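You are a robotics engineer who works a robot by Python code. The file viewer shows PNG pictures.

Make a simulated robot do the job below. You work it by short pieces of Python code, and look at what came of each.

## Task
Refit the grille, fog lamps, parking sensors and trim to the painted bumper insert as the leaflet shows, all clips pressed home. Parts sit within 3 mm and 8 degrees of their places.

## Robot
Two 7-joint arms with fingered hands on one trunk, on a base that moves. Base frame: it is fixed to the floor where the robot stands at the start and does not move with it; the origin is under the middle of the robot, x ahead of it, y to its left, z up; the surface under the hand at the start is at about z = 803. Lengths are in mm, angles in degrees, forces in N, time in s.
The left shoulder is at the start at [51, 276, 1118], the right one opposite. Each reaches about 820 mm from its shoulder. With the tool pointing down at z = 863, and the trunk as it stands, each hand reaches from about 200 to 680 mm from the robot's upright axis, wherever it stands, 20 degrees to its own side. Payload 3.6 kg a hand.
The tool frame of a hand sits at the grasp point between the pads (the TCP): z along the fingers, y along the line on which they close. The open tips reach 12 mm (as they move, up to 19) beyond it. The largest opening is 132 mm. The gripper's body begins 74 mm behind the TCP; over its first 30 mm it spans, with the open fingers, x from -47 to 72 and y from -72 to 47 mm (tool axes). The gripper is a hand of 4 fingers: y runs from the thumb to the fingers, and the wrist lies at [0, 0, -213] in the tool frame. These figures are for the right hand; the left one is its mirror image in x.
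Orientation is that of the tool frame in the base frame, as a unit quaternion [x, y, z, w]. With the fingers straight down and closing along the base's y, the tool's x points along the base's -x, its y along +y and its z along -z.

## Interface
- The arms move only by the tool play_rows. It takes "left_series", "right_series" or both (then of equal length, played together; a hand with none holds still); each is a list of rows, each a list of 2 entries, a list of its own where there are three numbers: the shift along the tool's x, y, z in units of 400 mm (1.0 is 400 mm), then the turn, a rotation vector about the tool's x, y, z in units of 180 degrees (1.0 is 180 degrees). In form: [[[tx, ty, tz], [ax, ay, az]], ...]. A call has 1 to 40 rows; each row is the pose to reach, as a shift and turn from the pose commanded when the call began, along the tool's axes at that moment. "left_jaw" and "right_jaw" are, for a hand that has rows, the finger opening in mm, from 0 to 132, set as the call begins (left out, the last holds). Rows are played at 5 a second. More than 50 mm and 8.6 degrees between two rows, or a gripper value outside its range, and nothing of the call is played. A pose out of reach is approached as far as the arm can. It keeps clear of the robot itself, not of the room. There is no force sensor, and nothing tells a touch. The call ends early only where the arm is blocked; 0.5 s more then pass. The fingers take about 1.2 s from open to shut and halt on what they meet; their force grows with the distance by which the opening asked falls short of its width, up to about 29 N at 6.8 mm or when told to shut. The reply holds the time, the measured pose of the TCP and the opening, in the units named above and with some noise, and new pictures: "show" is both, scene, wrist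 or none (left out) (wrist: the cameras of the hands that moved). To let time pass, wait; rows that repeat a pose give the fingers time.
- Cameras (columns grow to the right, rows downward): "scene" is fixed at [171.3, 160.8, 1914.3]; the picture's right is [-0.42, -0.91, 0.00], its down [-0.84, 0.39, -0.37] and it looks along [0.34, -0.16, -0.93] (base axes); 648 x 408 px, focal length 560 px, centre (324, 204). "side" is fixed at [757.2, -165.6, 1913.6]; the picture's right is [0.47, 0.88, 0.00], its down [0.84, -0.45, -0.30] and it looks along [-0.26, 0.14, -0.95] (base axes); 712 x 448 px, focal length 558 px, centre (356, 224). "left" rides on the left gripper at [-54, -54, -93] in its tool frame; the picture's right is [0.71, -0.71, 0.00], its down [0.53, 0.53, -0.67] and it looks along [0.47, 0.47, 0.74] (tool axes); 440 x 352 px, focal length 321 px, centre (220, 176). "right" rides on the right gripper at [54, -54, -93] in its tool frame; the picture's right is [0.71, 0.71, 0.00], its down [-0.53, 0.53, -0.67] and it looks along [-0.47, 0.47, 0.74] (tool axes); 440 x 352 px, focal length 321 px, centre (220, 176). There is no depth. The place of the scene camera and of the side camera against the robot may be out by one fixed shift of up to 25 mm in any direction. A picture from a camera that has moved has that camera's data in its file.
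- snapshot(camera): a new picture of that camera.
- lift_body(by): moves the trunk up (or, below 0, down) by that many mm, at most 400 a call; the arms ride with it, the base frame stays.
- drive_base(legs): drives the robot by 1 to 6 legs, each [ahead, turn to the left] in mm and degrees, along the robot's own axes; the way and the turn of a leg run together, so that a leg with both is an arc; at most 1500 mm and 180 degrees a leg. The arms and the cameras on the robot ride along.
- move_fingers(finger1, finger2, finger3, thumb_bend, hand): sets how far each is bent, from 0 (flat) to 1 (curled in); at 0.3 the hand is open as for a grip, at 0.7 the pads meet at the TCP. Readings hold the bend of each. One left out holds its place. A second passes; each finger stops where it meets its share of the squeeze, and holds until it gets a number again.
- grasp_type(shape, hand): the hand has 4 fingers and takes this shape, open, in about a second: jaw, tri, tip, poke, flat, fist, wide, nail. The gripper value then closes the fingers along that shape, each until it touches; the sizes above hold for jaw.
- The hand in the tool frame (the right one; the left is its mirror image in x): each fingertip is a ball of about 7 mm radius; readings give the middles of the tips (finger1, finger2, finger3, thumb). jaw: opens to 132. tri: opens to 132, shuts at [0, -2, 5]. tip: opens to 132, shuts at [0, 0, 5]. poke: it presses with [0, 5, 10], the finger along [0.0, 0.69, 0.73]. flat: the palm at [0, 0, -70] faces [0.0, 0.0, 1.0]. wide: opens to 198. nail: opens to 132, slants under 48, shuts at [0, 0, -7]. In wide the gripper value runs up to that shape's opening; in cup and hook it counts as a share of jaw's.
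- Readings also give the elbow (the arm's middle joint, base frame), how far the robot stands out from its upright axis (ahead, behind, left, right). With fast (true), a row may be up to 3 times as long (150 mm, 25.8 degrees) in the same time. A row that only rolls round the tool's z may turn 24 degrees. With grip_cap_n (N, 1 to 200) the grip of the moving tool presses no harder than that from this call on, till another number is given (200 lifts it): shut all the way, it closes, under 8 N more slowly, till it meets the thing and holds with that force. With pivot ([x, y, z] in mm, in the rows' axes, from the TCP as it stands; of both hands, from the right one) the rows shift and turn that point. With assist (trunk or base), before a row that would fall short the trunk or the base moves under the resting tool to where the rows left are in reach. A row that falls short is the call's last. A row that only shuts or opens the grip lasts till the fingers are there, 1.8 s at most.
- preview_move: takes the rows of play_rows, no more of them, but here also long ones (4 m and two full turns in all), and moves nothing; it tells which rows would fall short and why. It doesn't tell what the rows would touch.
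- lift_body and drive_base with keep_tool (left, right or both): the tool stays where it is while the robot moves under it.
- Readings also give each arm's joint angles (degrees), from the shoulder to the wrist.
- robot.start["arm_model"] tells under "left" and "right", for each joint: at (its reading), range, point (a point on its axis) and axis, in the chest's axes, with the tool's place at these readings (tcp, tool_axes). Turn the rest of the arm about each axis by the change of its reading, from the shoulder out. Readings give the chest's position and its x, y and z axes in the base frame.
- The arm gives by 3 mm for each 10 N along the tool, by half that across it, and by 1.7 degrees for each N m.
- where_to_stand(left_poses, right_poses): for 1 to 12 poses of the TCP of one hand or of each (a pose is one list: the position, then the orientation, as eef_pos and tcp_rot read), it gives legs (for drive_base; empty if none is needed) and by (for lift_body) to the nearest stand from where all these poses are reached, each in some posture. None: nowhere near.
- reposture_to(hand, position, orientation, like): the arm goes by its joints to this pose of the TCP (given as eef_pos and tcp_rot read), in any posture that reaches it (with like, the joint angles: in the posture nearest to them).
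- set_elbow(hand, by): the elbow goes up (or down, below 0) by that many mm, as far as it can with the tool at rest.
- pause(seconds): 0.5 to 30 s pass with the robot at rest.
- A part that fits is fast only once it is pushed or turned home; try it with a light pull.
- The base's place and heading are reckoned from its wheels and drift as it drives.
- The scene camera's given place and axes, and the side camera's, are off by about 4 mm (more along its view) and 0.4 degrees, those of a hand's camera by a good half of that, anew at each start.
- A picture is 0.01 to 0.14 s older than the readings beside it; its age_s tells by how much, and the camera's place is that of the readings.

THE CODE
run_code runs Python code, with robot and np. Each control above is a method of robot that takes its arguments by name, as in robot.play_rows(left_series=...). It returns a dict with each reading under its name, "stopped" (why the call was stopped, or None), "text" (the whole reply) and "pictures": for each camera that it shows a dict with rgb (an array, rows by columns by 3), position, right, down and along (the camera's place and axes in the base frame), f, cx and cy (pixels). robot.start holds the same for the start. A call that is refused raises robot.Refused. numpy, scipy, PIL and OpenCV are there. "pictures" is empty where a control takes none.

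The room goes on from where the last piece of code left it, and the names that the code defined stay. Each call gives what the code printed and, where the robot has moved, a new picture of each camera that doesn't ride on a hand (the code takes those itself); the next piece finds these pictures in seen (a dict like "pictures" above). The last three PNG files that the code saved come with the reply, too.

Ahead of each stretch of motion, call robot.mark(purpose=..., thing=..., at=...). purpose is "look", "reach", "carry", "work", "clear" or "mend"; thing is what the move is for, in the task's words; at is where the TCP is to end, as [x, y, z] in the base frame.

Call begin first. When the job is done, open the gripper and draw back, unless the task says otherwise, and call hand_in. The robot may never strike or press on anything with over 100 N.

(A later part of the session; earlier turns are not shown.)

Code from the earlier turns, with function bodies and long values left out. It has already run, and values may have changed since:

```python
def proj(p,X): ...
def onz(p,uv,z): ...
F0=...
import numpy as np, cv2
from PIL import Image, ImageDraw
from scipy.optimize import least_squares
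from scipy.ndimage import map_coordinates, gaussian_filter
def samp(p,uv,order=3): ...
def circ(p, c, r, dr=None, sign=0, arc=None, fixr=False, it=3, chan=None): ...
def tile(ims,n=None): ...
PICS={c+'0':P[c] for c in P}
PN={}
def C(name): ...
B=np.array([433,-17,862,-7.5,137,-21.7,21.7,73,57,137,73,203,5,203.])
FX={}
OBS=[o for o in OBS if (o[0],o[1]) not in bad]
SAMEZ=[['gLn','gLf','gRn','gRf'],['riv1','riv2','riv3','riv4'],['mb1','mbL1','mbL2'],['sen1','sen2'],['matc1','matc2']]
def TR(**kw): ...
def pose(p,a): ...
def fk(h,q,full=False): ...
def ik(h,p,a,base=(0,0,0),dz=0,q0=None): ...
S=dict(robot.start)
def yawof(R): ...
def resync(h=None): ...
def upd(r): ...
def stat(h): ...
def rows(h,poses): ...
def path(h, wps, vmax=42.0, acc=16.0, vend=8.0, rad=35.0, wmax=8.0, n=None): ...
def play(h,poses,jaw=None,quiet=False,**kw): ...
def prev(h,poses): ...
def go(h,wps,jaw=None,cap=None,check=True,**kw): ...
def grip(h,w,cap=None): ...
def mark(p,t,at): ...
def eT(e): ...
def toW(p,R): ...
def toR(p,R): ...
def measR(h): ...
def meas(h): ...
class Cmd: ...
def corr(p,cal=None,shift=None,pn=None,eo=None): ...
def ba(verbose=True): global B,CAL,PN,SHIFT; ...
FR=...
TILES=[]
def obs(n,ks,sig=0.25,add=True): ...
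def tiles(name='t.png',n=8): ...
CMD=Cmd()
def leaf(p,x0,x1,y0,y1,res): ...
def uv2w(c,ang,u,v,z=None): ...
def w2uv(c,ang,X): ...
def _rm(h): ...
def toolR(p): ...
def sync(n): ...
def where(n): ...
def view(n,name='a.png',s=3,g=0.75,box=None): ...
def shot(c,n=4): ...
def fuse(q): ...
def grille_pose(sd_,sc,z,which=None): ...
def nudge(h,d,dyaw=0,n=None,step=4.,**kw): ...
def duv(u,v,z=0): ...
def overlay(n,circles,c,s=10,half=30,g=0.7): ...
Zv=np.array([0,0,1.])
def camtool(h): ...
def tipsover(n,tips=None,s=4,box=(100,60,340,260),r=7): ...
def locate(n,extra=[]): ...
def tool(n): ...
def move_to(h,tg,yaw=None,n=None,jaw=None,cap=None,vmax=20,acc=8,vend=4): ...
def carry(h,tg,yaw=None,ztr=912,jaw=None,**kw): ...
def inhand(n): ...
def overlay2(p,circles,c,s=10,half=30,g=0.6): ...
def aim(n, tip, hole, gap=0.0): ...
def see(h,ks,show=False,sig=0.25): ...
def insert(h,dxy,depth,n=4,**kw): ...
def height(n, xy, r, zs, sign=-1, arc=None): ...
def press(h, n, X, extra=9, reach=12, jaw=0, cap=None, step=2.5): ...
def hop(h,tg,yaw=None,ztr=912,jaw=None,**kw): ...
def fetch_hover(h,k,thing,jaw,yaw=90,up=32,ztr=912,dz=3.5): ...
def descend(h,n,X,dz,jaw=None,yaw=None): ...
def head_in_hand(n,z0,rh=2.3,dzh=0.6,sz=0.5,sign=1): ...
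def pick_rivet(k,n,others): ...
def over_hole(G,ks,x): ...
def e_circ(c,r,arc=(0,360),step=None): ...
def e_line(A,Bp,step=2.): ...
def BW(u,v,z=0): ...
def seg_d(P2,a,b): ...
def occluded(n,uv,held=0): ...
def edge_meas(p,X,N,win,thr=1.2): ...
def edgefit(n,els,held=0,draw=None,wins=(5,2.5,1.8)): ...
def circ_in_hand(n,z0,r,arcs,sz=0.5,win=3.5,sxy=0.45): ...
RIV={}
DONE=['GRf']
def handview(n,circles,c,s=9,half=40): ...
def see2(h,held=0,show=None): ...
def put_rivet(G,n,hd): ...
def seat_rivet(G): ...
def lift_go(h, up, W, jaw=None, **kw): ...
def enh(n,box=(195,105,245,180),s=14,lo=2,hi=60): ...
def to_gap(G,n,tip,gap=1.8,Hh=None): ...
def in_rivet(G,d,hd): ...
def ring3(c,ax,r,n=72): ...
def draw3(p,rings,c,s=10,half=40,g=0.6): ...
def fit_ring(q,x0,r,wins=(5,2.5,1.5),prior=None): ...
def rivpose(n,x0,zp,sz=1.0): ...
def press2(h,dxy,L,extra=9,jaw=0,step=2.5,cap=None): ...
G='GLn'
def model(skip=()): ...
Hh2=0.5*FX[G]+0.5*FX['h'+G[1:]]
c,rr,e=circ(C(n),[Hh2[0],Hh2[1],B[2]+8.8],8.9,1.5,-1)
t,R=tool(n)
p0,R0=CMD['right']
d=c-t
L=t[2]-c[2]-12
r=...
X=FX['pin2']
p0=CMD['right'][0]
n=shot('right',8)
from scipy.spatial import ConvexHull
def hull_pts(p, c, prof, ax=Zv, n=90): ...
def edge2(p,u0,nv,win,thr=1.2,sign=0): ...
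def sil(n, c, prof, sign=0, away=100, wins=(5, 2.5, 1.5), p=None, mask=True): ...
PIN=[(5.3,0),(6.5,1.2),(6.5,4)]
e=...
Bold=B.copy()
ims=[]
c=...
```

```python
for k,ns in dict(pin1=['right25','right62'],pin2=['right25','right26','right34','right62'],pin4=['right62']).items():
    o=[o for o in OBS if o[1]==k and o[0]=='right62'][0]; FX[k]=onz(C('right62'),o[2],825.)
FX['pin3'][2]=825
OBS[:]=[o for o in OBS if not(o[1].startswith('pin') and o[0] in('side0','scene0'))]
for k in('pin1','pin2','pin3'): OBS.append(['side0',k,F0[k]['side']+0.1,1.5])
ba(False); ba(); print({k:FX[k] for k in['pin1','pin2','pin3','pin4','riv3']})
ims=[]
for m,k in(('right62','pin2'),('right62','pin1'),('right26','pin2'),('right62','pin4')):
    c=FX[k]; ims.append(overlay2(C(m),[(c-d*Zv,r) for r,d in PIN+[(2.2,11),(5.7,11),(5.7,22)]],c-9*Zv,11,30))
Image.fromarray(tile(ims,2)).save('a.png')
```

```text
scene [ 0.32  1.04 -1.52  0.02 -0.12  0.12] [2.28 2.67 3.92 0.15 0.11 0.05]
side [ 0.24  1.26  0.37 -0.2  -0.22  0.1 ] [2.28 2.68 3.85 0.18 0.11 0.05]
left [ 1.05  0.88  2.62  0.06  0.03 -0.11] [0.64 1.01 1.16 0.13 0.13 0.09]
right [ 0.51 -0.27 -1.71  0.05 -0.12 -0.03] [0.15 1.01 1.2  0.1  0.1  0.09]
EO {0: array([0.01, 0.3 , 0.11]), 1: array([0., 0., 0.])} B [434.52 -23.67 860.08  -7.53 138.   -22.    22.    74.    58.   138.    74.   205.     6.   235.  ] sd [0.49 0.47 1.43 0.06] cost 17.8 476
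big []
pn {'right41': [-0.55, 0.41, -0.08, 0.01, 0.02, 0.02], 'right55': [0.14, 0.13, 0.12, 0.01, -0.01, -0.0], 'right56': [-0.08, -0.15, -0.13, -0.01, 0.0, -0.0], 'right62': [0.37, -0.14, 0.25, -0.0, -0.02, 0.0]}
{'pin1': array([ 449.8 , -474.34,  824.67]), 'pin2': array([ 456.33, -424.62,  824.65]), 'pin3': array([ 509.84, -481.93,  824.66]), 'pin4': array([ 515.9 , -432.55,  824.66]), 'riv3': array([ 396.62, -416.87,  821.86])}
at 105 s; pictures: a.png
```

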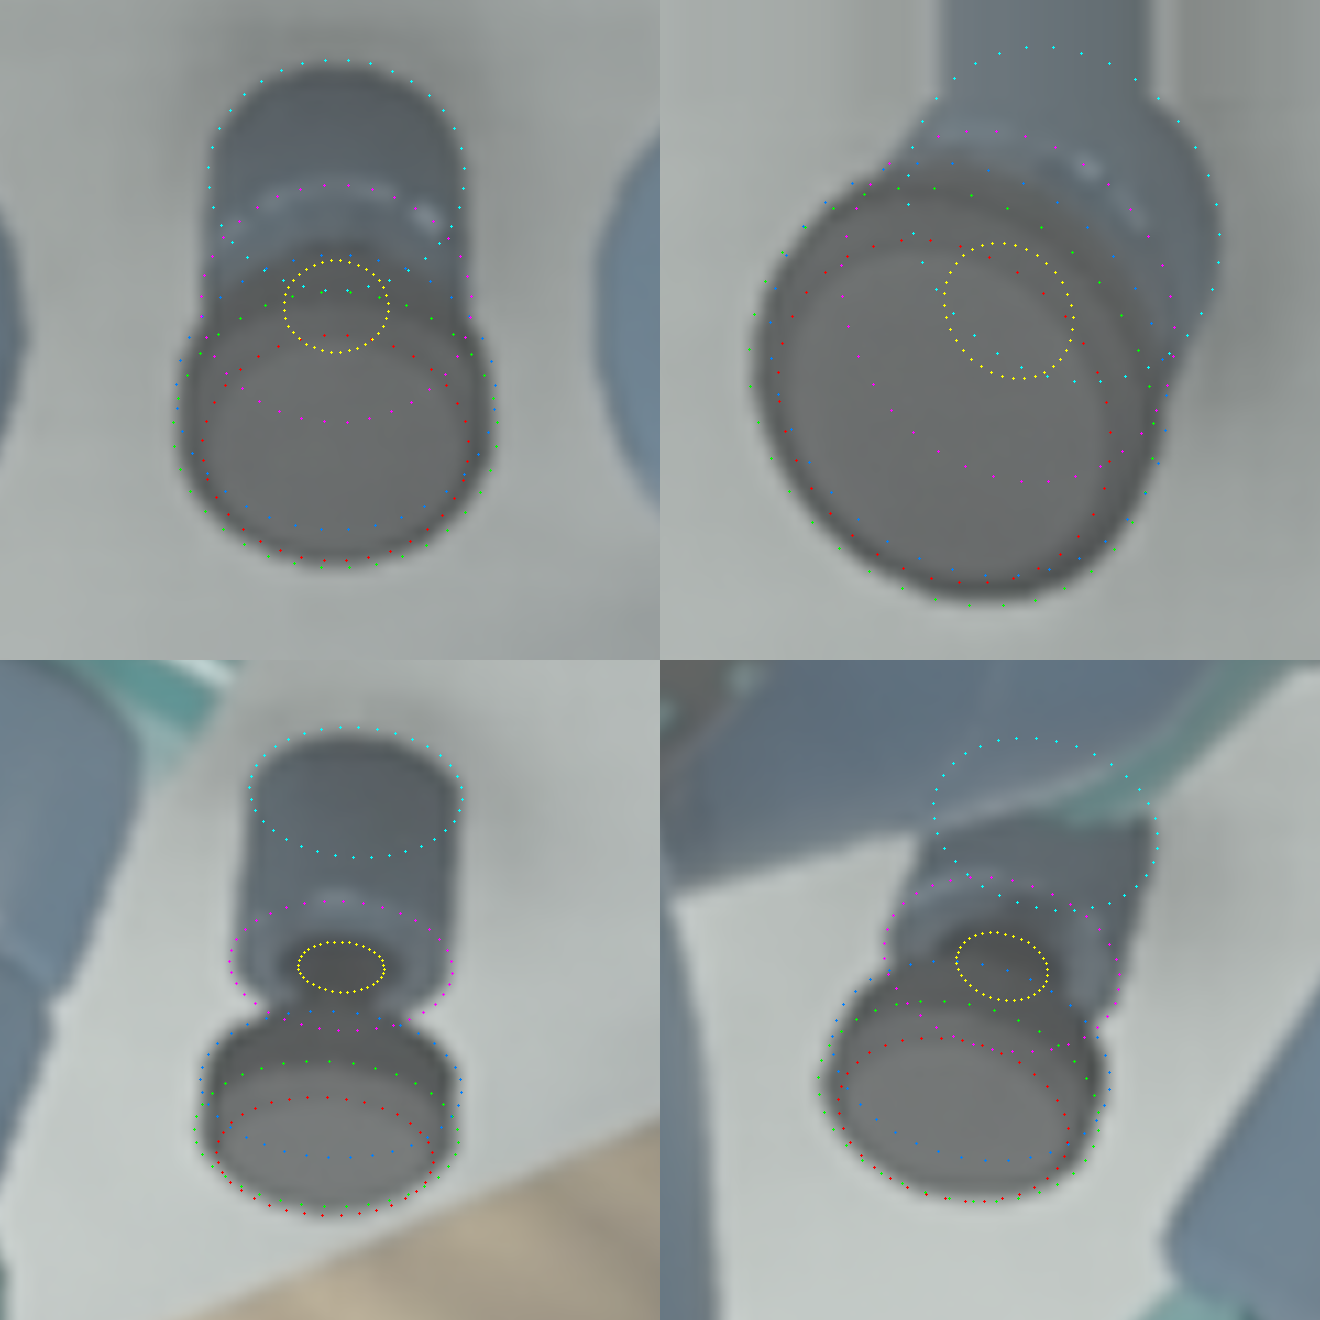

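```python
def see_pin(k,add=False):
    n=shot('right',6); c,*e=sil(n,FX[k],PIN,1,100,mask=False); print(k,c-FX[k],e)
    locate(n,[(FX[k],proj(C(n),c),0.25)]); t,R=where(n); x=R.T@(FX[k]-t); print('in tool',x); return n,x
def pick_pin(k,n,cap=6):
    sync(n); move_to('right',FX[k]+[0,0,2.7],90,jaw=24)
    n,x=see_pin(k)
    assert np.linalg.norm(x[:2])<1.6 and abs(x[2]-2.7)<1.0
    grip('right',0,cap=cap); print(S['right_fingertips'])
    return n,x
n,x=pick_pin('pin2','right62')
n1=shot('right',6)
Image.fromarray(np.hstack([handview(m,[(x+d*Zv,r) for r,d in PIN],x+8*Zv,10,40) for m in(n,n1)])).save('a.png')
```

```text
sync right62 tool [ 456.85 -425.02  849.73] d [1.07 0.51 0.42] drot [-0.05 -0.22  0.02]
right t 106.1 pos [ 455.9 -424.6  827.8] err [-0.43  0.02  0.45] rot err [-0.   -0.23  0.  ] yaw 90.0 w 22.9 stop None
pin2 [-0.17 -0.37  0.  ] [52, 0.0, 0.15]
pn [ 0.06  0.24  0.17  0.01 -0.    0.  ] res 0.1
right63 tool [ 456.39 -424.71  827.62] d [ 0.06 -0.08  0.28] drot [-0.03 -0.25 -0.06]
in tool [0.07 0.08 2.98]
right t 107.2 pos [ 455.9 -424.6  827.9] err [-0.43  0.02  0.55] rot err [-0.   -0.23  0.  ] yaw 90.0 w 6.6 stop None
[[11.4, -0.5, 5.0], [-0.3, 10.4, 6.1], [-11.2, 0.0, 4.6], [0.6, -10.6, 5.7]]
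at 107 s; pictures: scene, side, a.png
```

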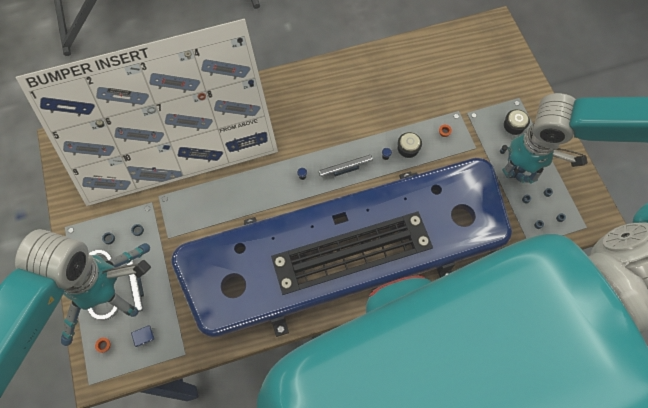

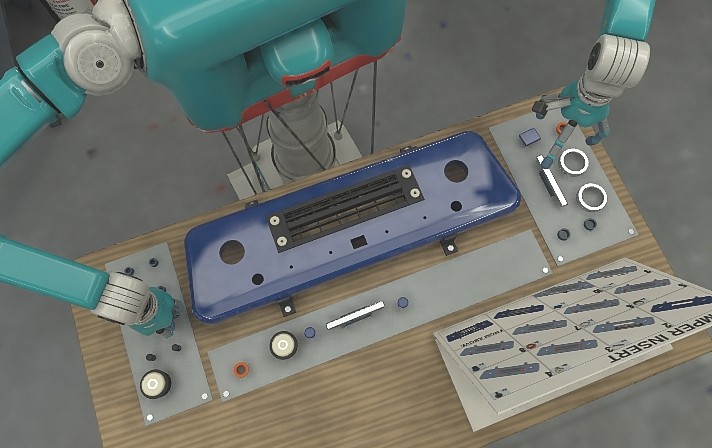

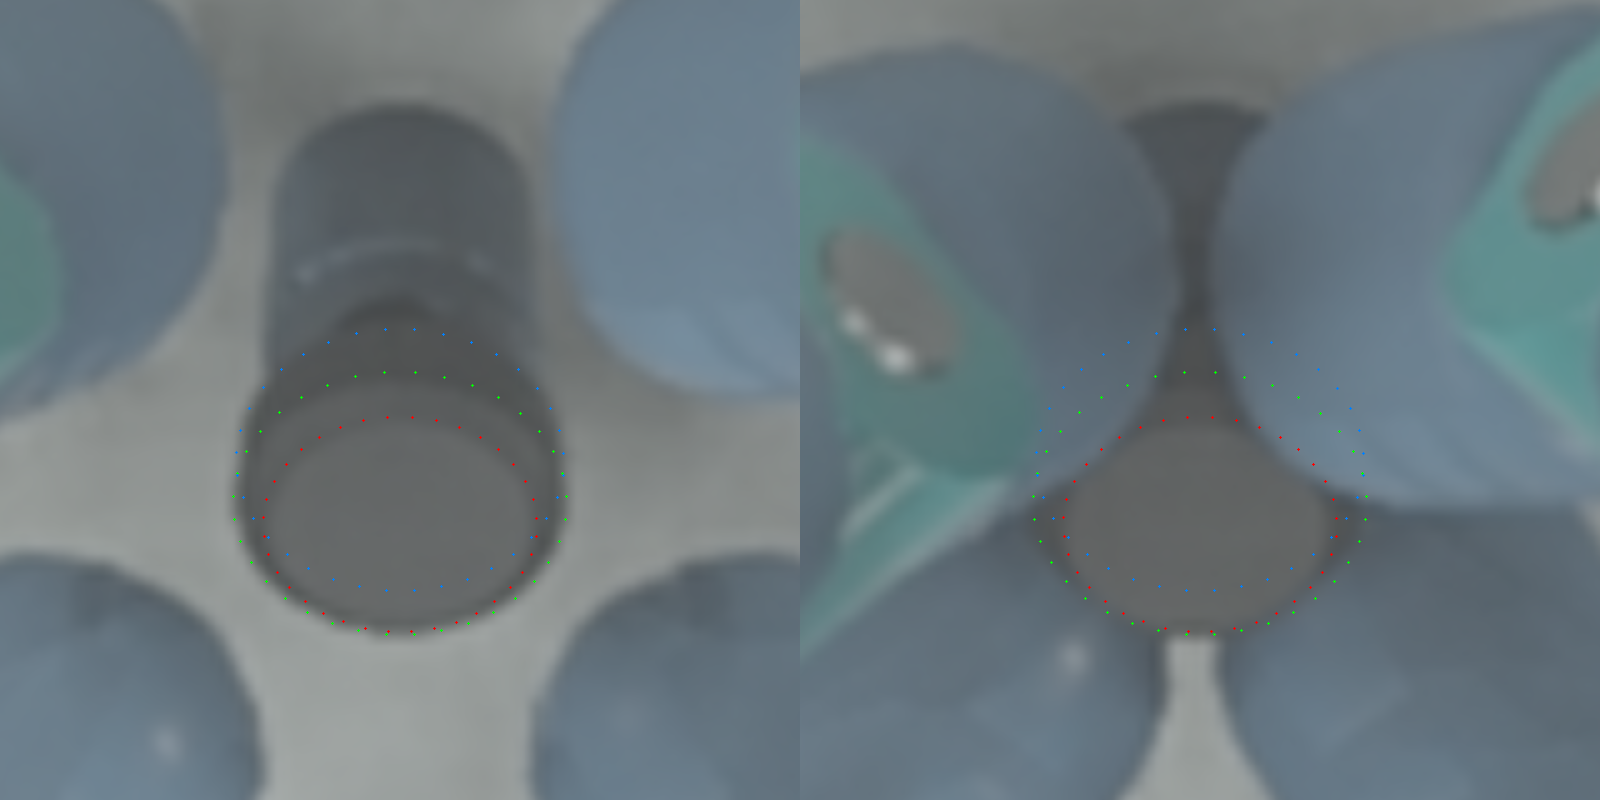

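```python
def pin_over(G,x):
    H=RIV[G]; p0=CMD['right'][0]; mark('carry','rivet pin',H+[0,0,14])
    W=[([p0[0],p0[1],918],90)]+([([440,-280,918],90)] if G[1]=='L' and False else [])+[([H[0],H[1],918],90),(H+[0,0,35],90)]
    lift_go('right',[5,16],W,rad=35); print(S['right_fingertips'])
    n=shot('right',10); im=edgefit(n,model(DONE),8); t,R=where(n); Ht=R.T@(H-t); print('rivet in tool',Ht)
    Image.fromarray(np.hstack([handview(n,[(x,5.3),(x+21.5*Zv,2.1),(Ht,8.9),(Ht,3.3)],x+17*Zv,11,40),im])).save('a.png')
    return n
G='GRf'
n=pin_over(G,x)
Image.fromarray(enh(n,(195,95,245,170),14,2,98)).save('b.png')
```

```text
right t 110.5 pos [ 439.3 -164.   902.9] err [ 0.91 -0.45 -0.5 ] rot err [0.23 0.11 0.  ] yaw 90.0 w 6.7 stop None
[[11.4, -0.5, 5.0], [-0.3, 10.4, 6.1], [-11.2, 0.0, 4.6], [0.1, -9.8, 4.8]]
edgefit right65 pn [-0.21 -0.12 -0.41  0.   -0.08 -0.06] sd [0.18 0.16 0.11] n 255 good 169 rms 0.25
right65 tool [ 439.14 -163.01  902.48] d [ 0.74  0.54 -0.92] drot [ 0.19  0.08 -0.04]
rivet in tool [ 0.7  -0.66 34.08]
at 111 s; pictures: scene, side, a.png, b.png
```

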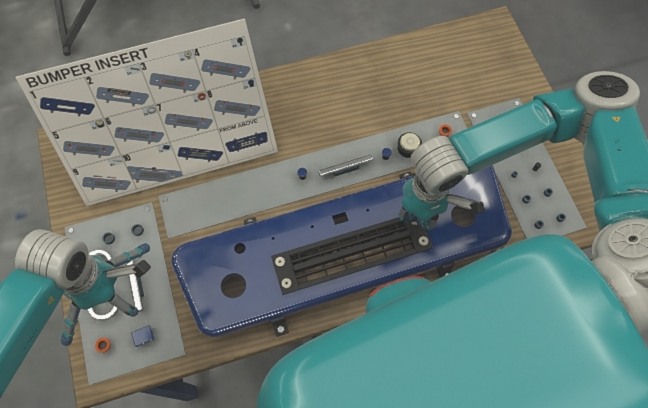

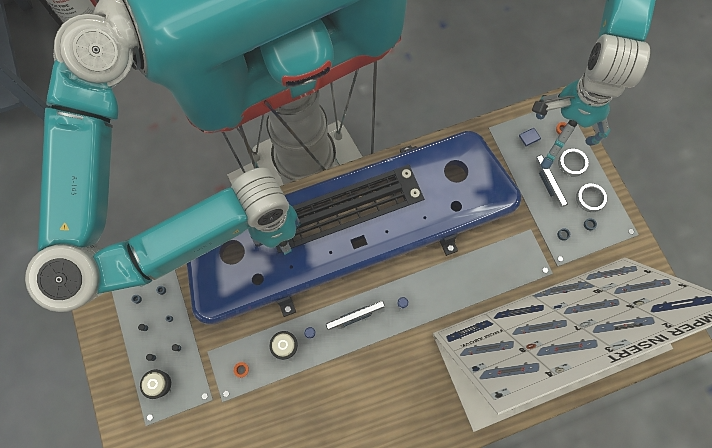

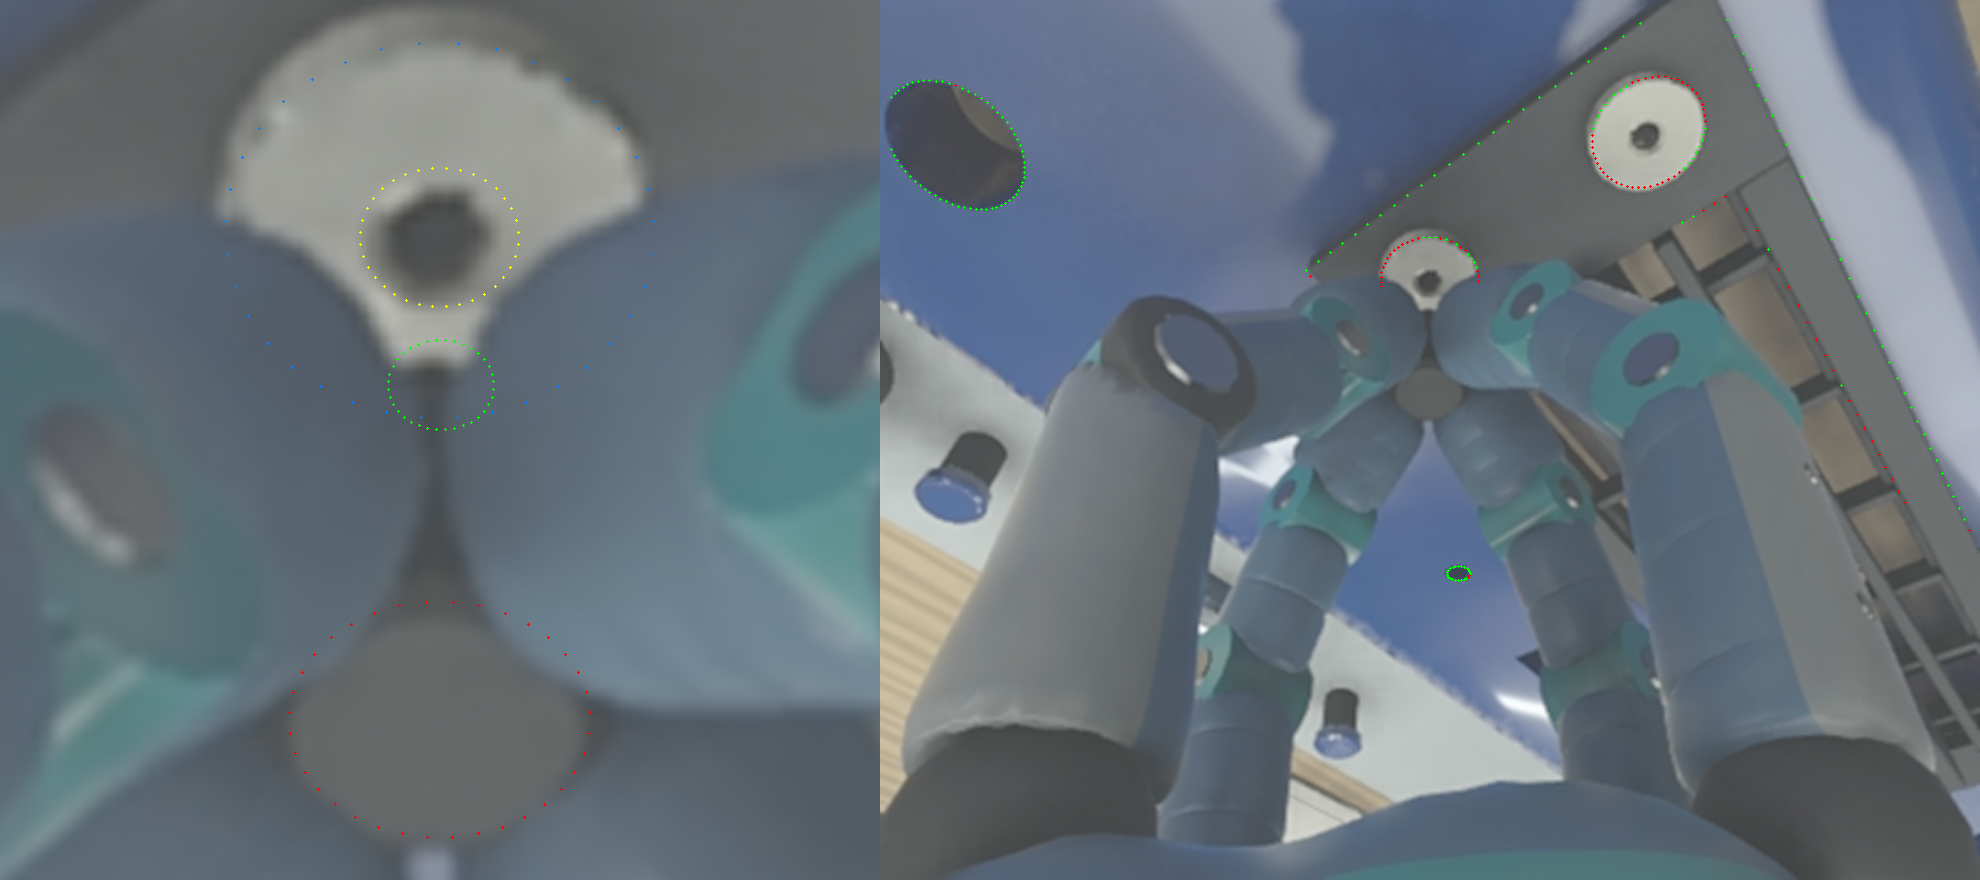

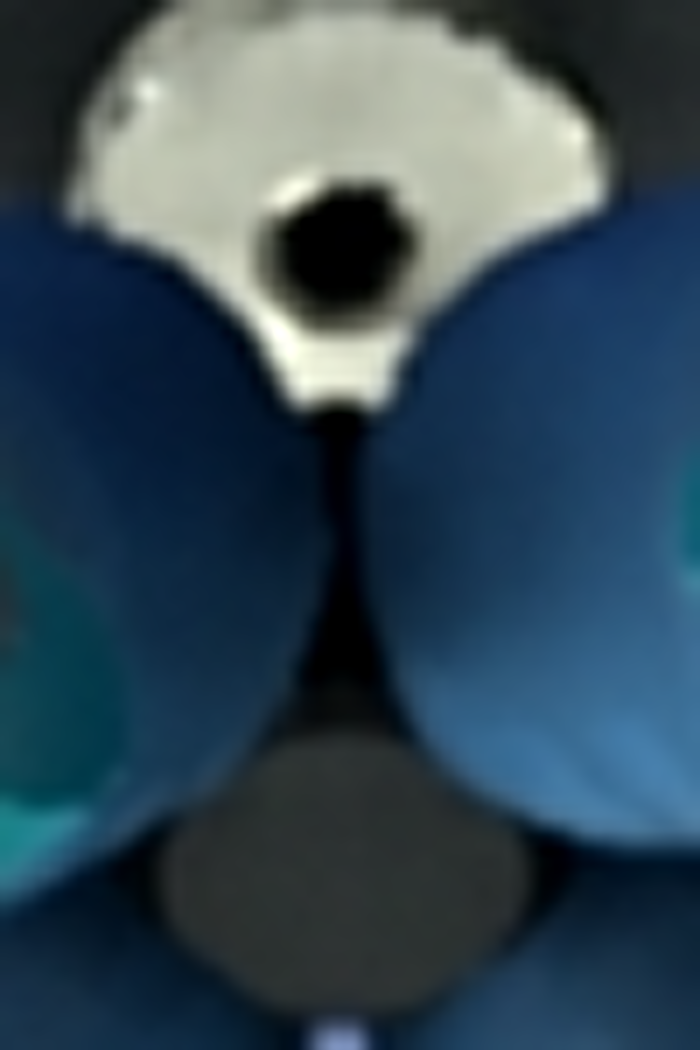

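```python
def upd_riv(n,ks):
    for k in ks:
        c0=np.r_[RIV[k][:2],B[2]+8.7]
        c1,r1,e1=circ(C(n),c0-[0,0,0.7],2.3,1.2,1)
        p=C(n); X,N=e_circ(c0,8.9,step=5); keep=~occluded(n,proj(p,X),8); X=X[keep]-c0; N=N[keep]; c=c0.copy()
        for w in(3,1.5):
            U,nv,ok=edge_meas(p,X+c,N,w)
            s=least_squares(lambda y:np.sum((proj(p,X[ok]+np.r_[y,c[2]])-U[ok])*nv[ok],1),c[:2],loss='cauchy',f_scale=0.3); c[:2]=s.x
        print(k,'bore',(c1-RIV[k])[:2],round(r1,2),'rim',(c-RIV[k])[:2],ok.sum())
        RIV[k]=c; BORE[k]=np.r_[0.5*(c[:2]+c1[:2]),c[2]]
BORE={}
upd_riv(n,['GRf','GRn'])
tip=np.array([-0.25,0.1,24.4])
def pin_gap(G,n,tip,gap=1.5):
    nudge('right',aim(n,tip,BORE[G],gap),n=3)
    n=shot('right',8); im=edgefit(n,model(DONE),8); t,R=where(n); d=aim(n,tip,BORE[G],0); Ht=R.T@(BORE[G]-t)
    Image.fromarray(np.hstack([handview(n,[(tip,1.4),(Ht,8.9),(Ht,3.3)],[0,0,17],11,40),im])).save('a.png')
    return n,d
n,d=pin_gap(G,n,tip)
```

```text
GRf bore [0.8  0.39] 2.69 rim [ 0.22 -0.3 ] 27
GRn bore [0.54 0.18] 2.26 rim [0.46 0.17] 71
aim [-0.45 -0.68 -7.8 ]
right t 111.6 pos [ 439.3 -164.9  894.8] err [ 1.35 -0.67 -0.8 ] rot err [0.23 0.11 0.  ] yaw 90.0 w 6.7 stop None
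edgefit right66 pn [-0.27 -0.07 -0.11  0.01 -0.05 -0.03] sd [0.15 0.14 0.1 ] n 233 good 193 rms 0.23
right66 tool [ 438.94 -164.66  894.76] d [ 0.99 -0.43 -0.84] drot [ 0.17  0.08 -0.05]
aim [-0.25  0.99 -1.58]
at 112 s; pictures: scene, side, a.png
```

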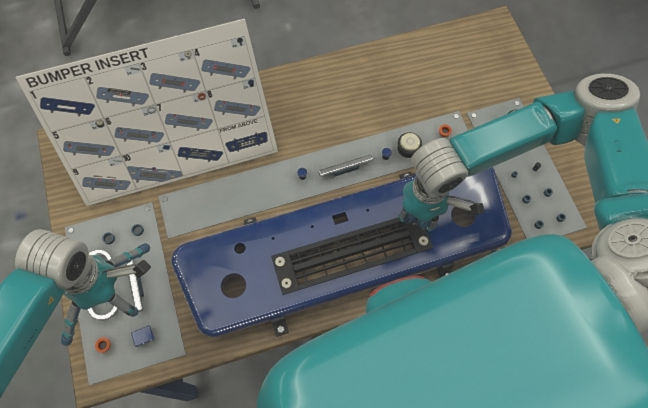

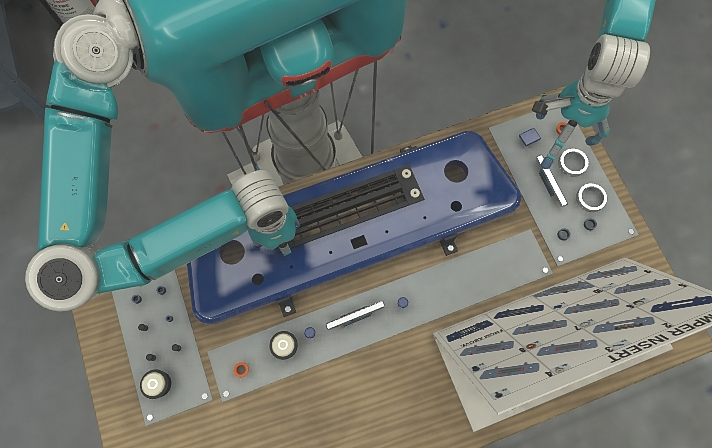

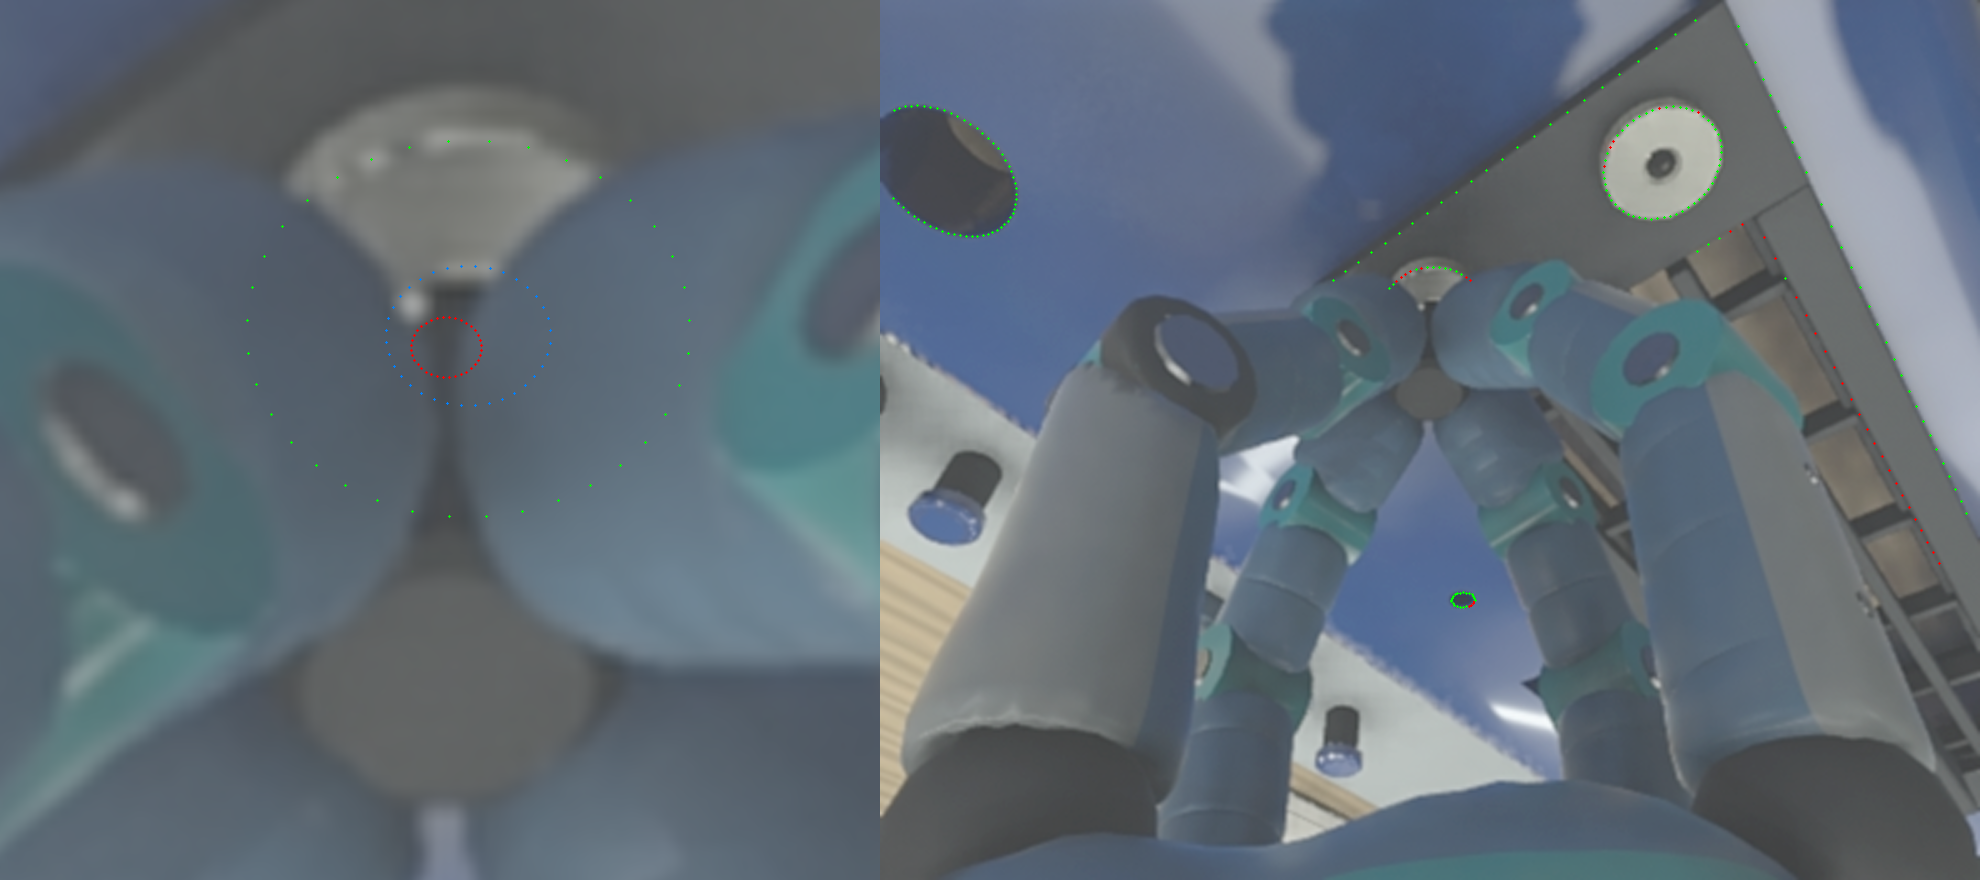

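```python
def pin_check(G,tip):
    n=shot('right',8); im=edgefit(n,model(DONE),8); t,R=where(n); d=aim(n,tip,BORE[G],0); print(S['right_fingertips'])
    Image.fromarray(np.hstack([handview(n,[(np.array([tip[0],tip[1],tip[2]-21.5]),5.3)],[0,0,10],11,40),im])).save('a.png')
    return n,d
p0,R0=CMD['right']; dd=np.r_[d[:2]*0.85,0]
r=play('right',[(p0+dd-[0,0,z],R0) for z in(0.3,1.5,3.5,5.5)])
n,d=pin_check(G,tip)
```

```text
right t 112.8 pos [ 438.4 -163.2  889.1] err [ 0.66  0.2  -1.  ] rot err [0.23 0.11 0.  ] yaw 90.0 w 6.7 stop None
edgefit right67 pn [-1.    0.06 -0.22  0.02 -0.02 -0.01] sd [0.16 0.15 0.1 ] n 215 good 161 rms 0.27
right67 tool [ 438.44 -162.95  889.03] d [ 0.71  0.45 -1.07] drot [ 0.23  0.16 -0.01]
aim [ 0.28 -0.76  4.15]
[[11.4, -0.5, 5.0], [-0.3, 10.4, 6.1], [-11.2, 0.0, 4.6], [0.1, -9.8, 4.8]]
at 113 s; pictures: scene, side, a.png
```

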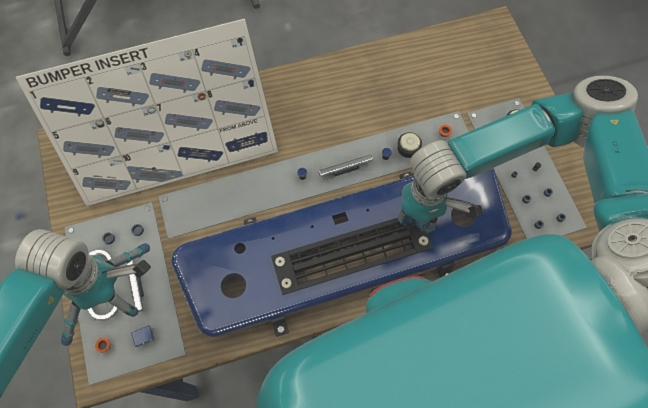

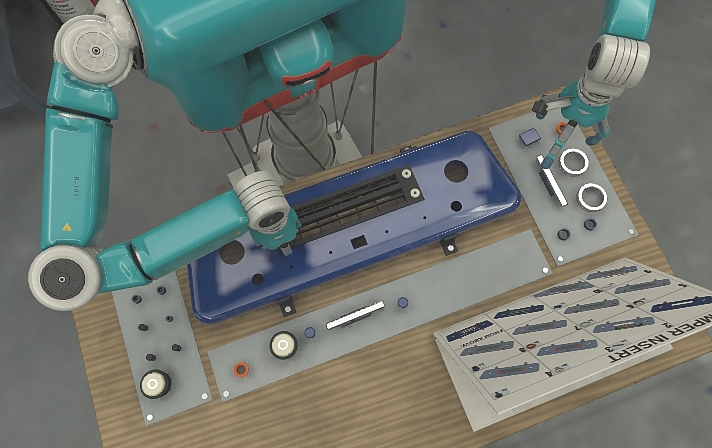

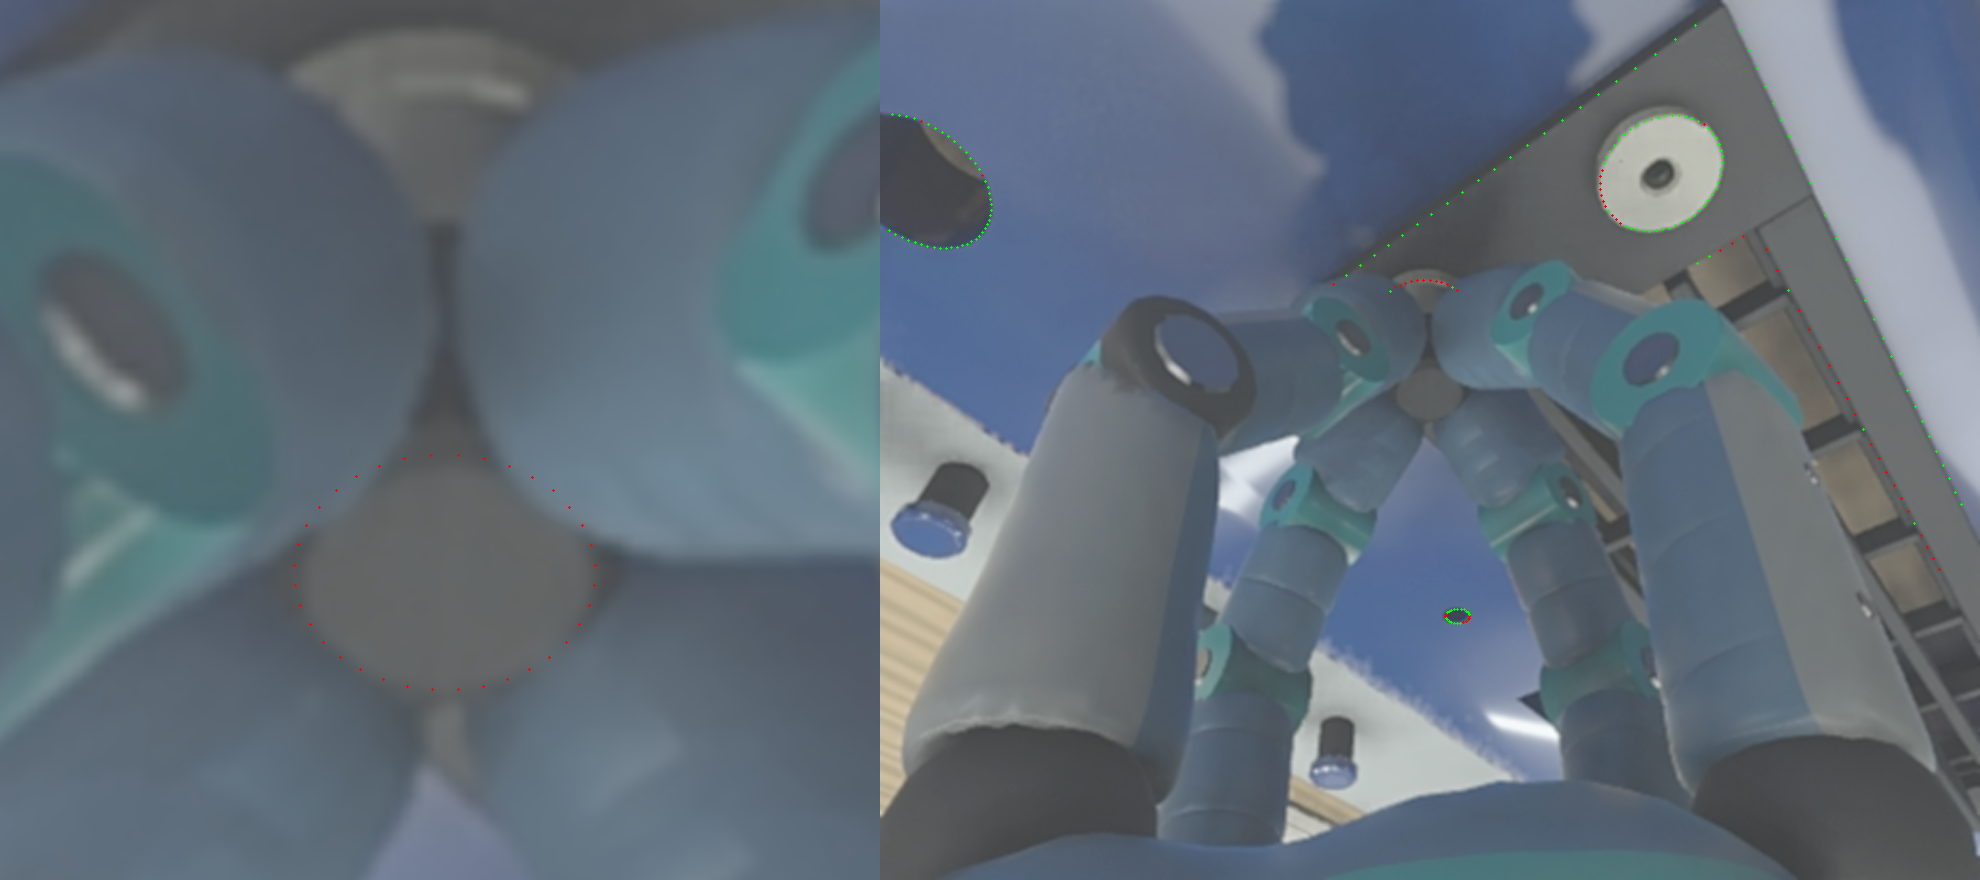

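```python
r=nudge('right',[0.1,-0.2,-6],n=3)
n,d=pin_check(G,tip)
grip('right',24); 
n=shot('right',8); im=edgefit(n,model(DONE),8); t,R=where(n)
def pin_height(n,G,zs=None):
    best=None; p=C(n)
    zs=np.arange(B[2]+11,B[2]+30,0.15); sc=[]
    for z in zs:
        c=np.r_[BORE[G][:2],z]; X,N=e_circ(c,5.25,step=8); I0=samp(p,proj(p,(X-0.5*N)[:,None])).astype(float); I1=samp(p,proj(p,(X+0.5*N)[:,None])).astype(float)
        sc.append(np.median(np.abs((I0-I1).mean(2))))
    z=zs[int(np.argmax(sc))]; print('pin top over rivet',round(z-BORE[G][2],2),round(max(sc),1)); return np.r_[BORE[G][:2],z]
c=pin_height(n,G)
Image.fromarray(overlay2(C(n),[(c-d_*Zv,r_) for r_,d_ in PIN]+[(BORE[G],8.9)],c-3*Zv,12,40)).save('b.png')
```

```text
right t 113.6 pos [ 437.8 -164.7  886.5] err [-0.04 -1.1   2.4 ] rot err [ 0.34 -0.    0.11] yaw 90.1 w 7.0 stop None
edgefit right68 pn [-0.39  0.67 -0.75  0.06 -0.02 -0.05] sd [0.15 0.13 0.1 ] n 207 good 169 rms 0.24
right68 tool [ 438.75 -163.68  885.92] d [ 0.91 -0.09  1.82] drot [0.36 0.08 0.08]
aim [-0.05 -0.08  7.26]
[[11.4, -0.5, 5.0], [-0.3, 10.4, 6.1], [-11.2, 0.0, 4.6], [0.1, -9.8, 4.8]]
right t 115.0 pos [ 438.6 -162.8  883.9] err [ 0.76  0.8  -0.2 ] rot err [0.23 0.11 0.  ] yaw 90.0 w 23.2 stop None
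edgefit right69 pn [ 0.31 -0.64 -0.89  0.03 -0.04  0.  ] sd [0.15 0.12 0.1 ] n 210 good 175 rms 0.27
right69 tool [ 438.58 -163.97  883.29] d [ 0.74 -0.37 -0.81] drot [ 0.25  0.16 -0.01]
pin top over rivet 17.6 7.5
at 115 s; pictures: scene, side, a.png, b.png
```

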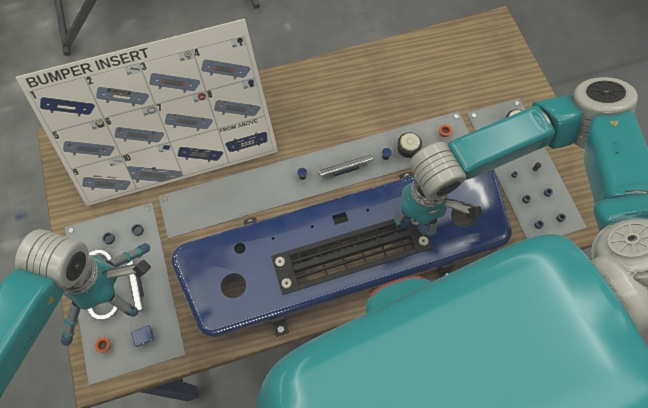

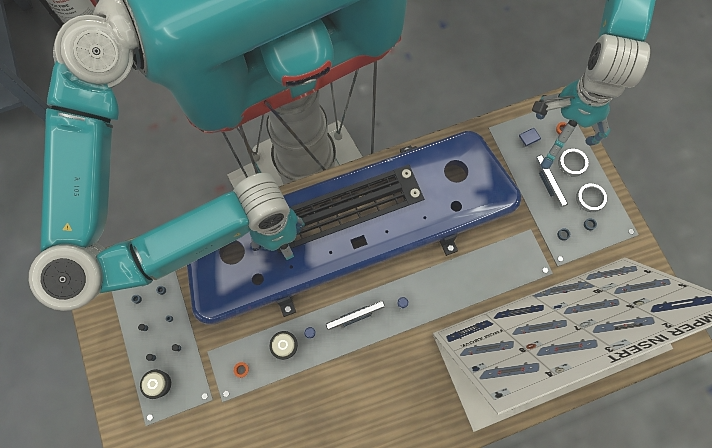

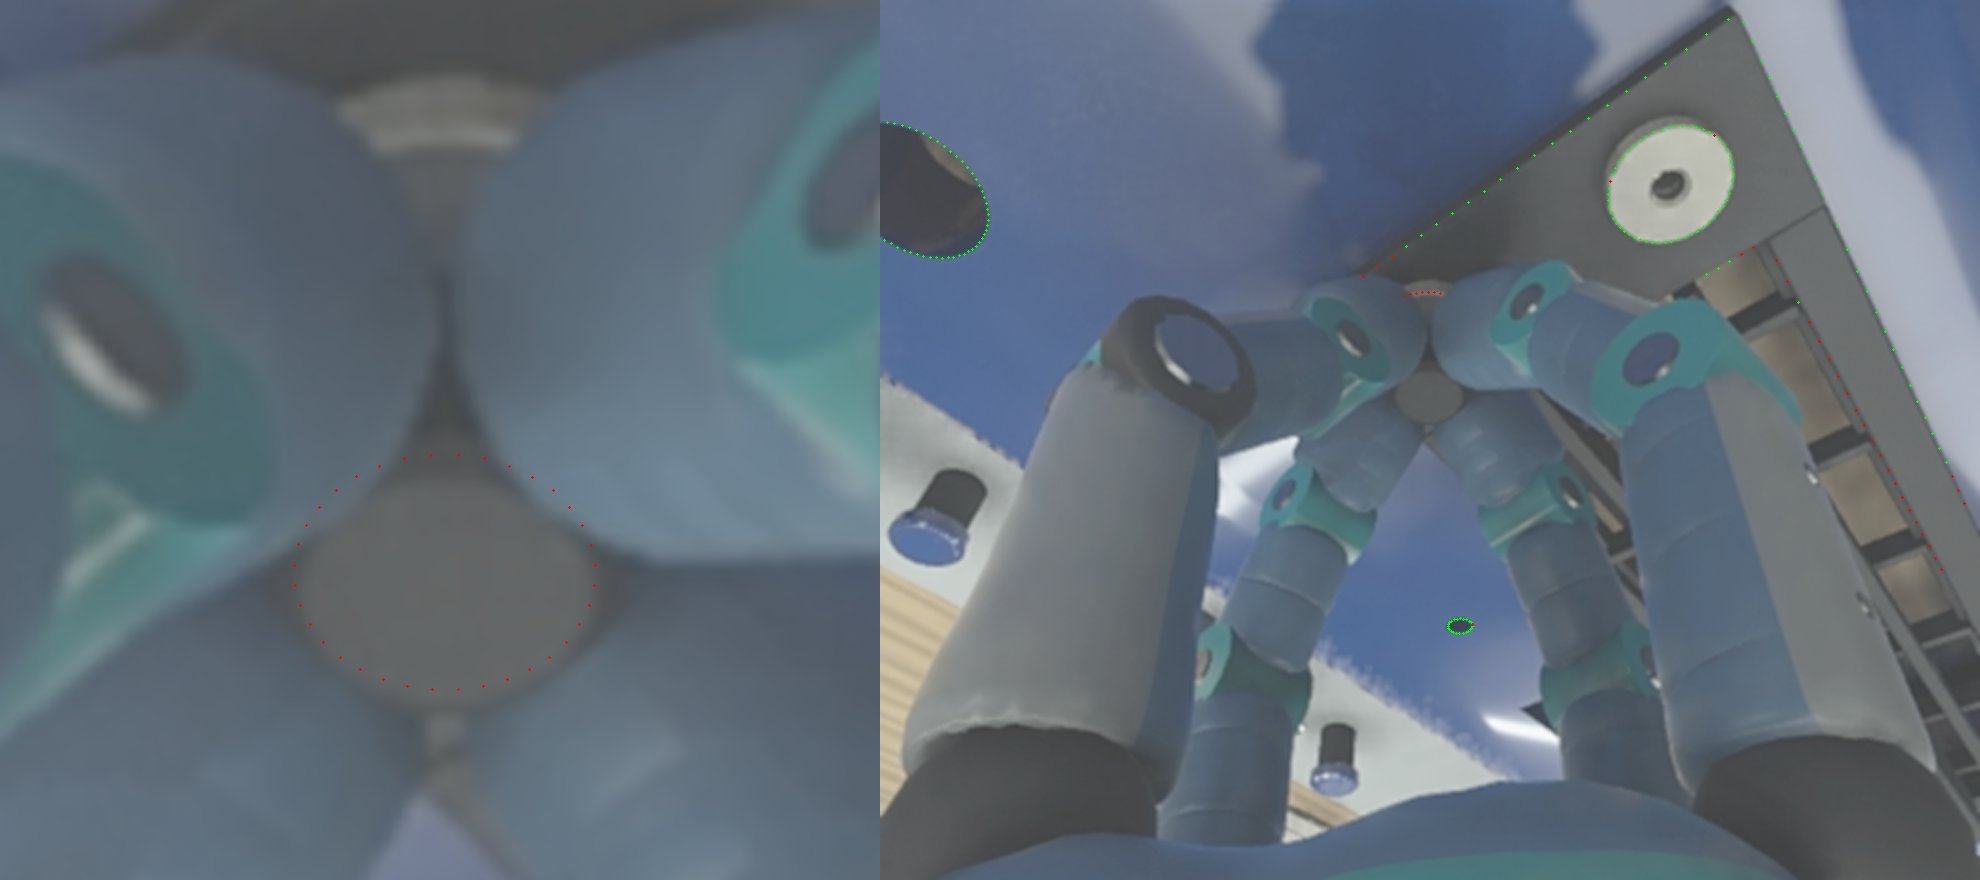

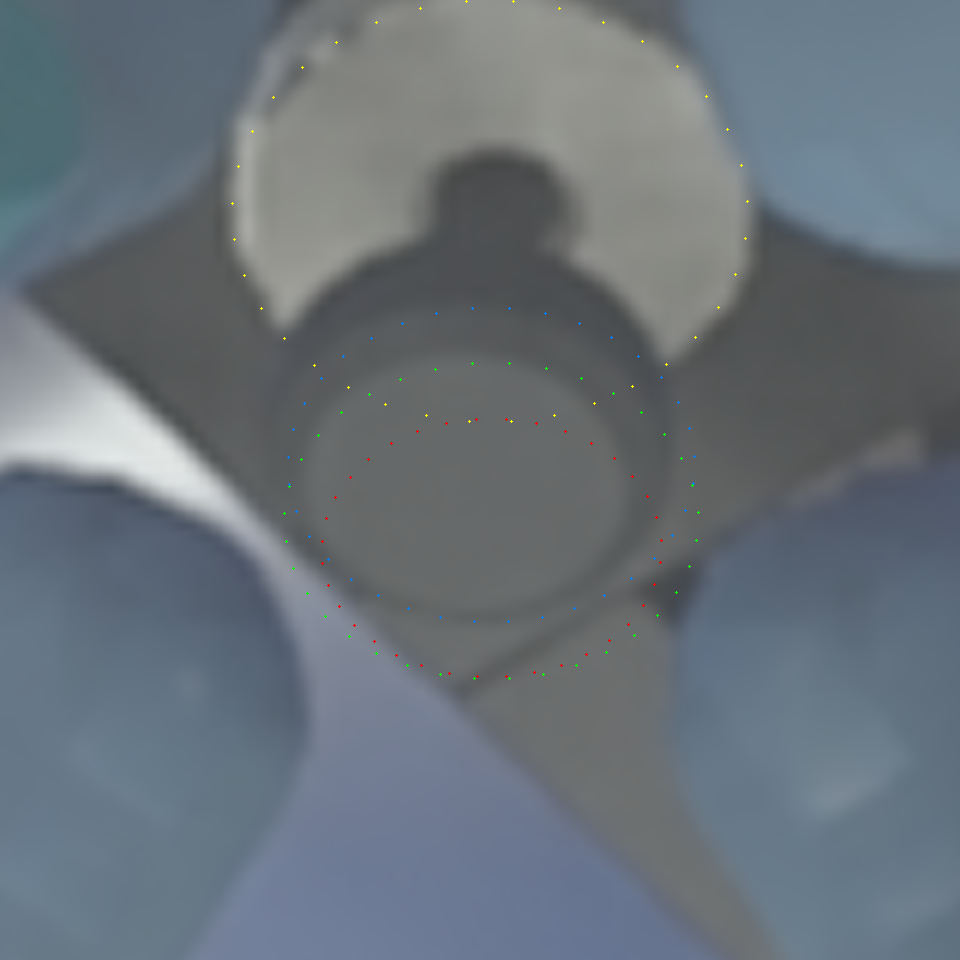

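```python
def pin_press(G,n,top,extra=10):
    mark('work','rivet pin',BORE[G]+[0,0,16])
    t,R=tool(n); p0,R0=CMD['right']; d=np.r_[BORE[G][:2]-t[:2],0]; up=BORE[G][2]+top+15.5-t[2]
    play('right',[(p0+d*k+[0,0,up*k],R0) for k in(0.45,1)],quiet=True)
    p0,R0=CMD['right']; L=top+15.5-(4.3+12)+extra
    zs=[0,0.5]+list(np.linspace(0.5,L,int(np.ceil(L/2.6))+1)[1:])
    r=play('right',[(p0-[0,0,z],R0) for z in zs],jaw=0,grip_cap_n=29); print(S['right_fingertips'])
    if r['stopped']: resync('right')
    n=shot('right',6); im=edgefit(n,model(DONE),10); t,R=where(n); print('TCP over rivet',t-BORE[G])
    Image.fromarray(im).save('a.png'); return n
n=pin_press(G,n,14.6)
```

```text
right t 119.4 pos [ 437.9 -162.4  887.5] err [-0.27  0.74 11.61] rot err [ 0.34 -0.23  0.23] yaw 90.2 w 0.0 stop None
[[7.3, -0.5, 6.3], [0.3, 6.3, 4.8], [-8.6, -0.1, 5.9], [-0.1, -2.9, 5.4]]
edgefit right70 pn [ 0.1  -0.74 -1.43 -0.04 -0.05 -0.05] sd [0.15 0.13 0.1 ] n 223 good 164 rms 0.24
right70 tool [ 438.44 -162.72  885.65] d [0.27 0.41 9.76] drot [ 0.25 -0.25  0.17]
TCP over rivet [-0.47  0.78 16.87]
at 119 s; pictures: scene, side, a.png
```

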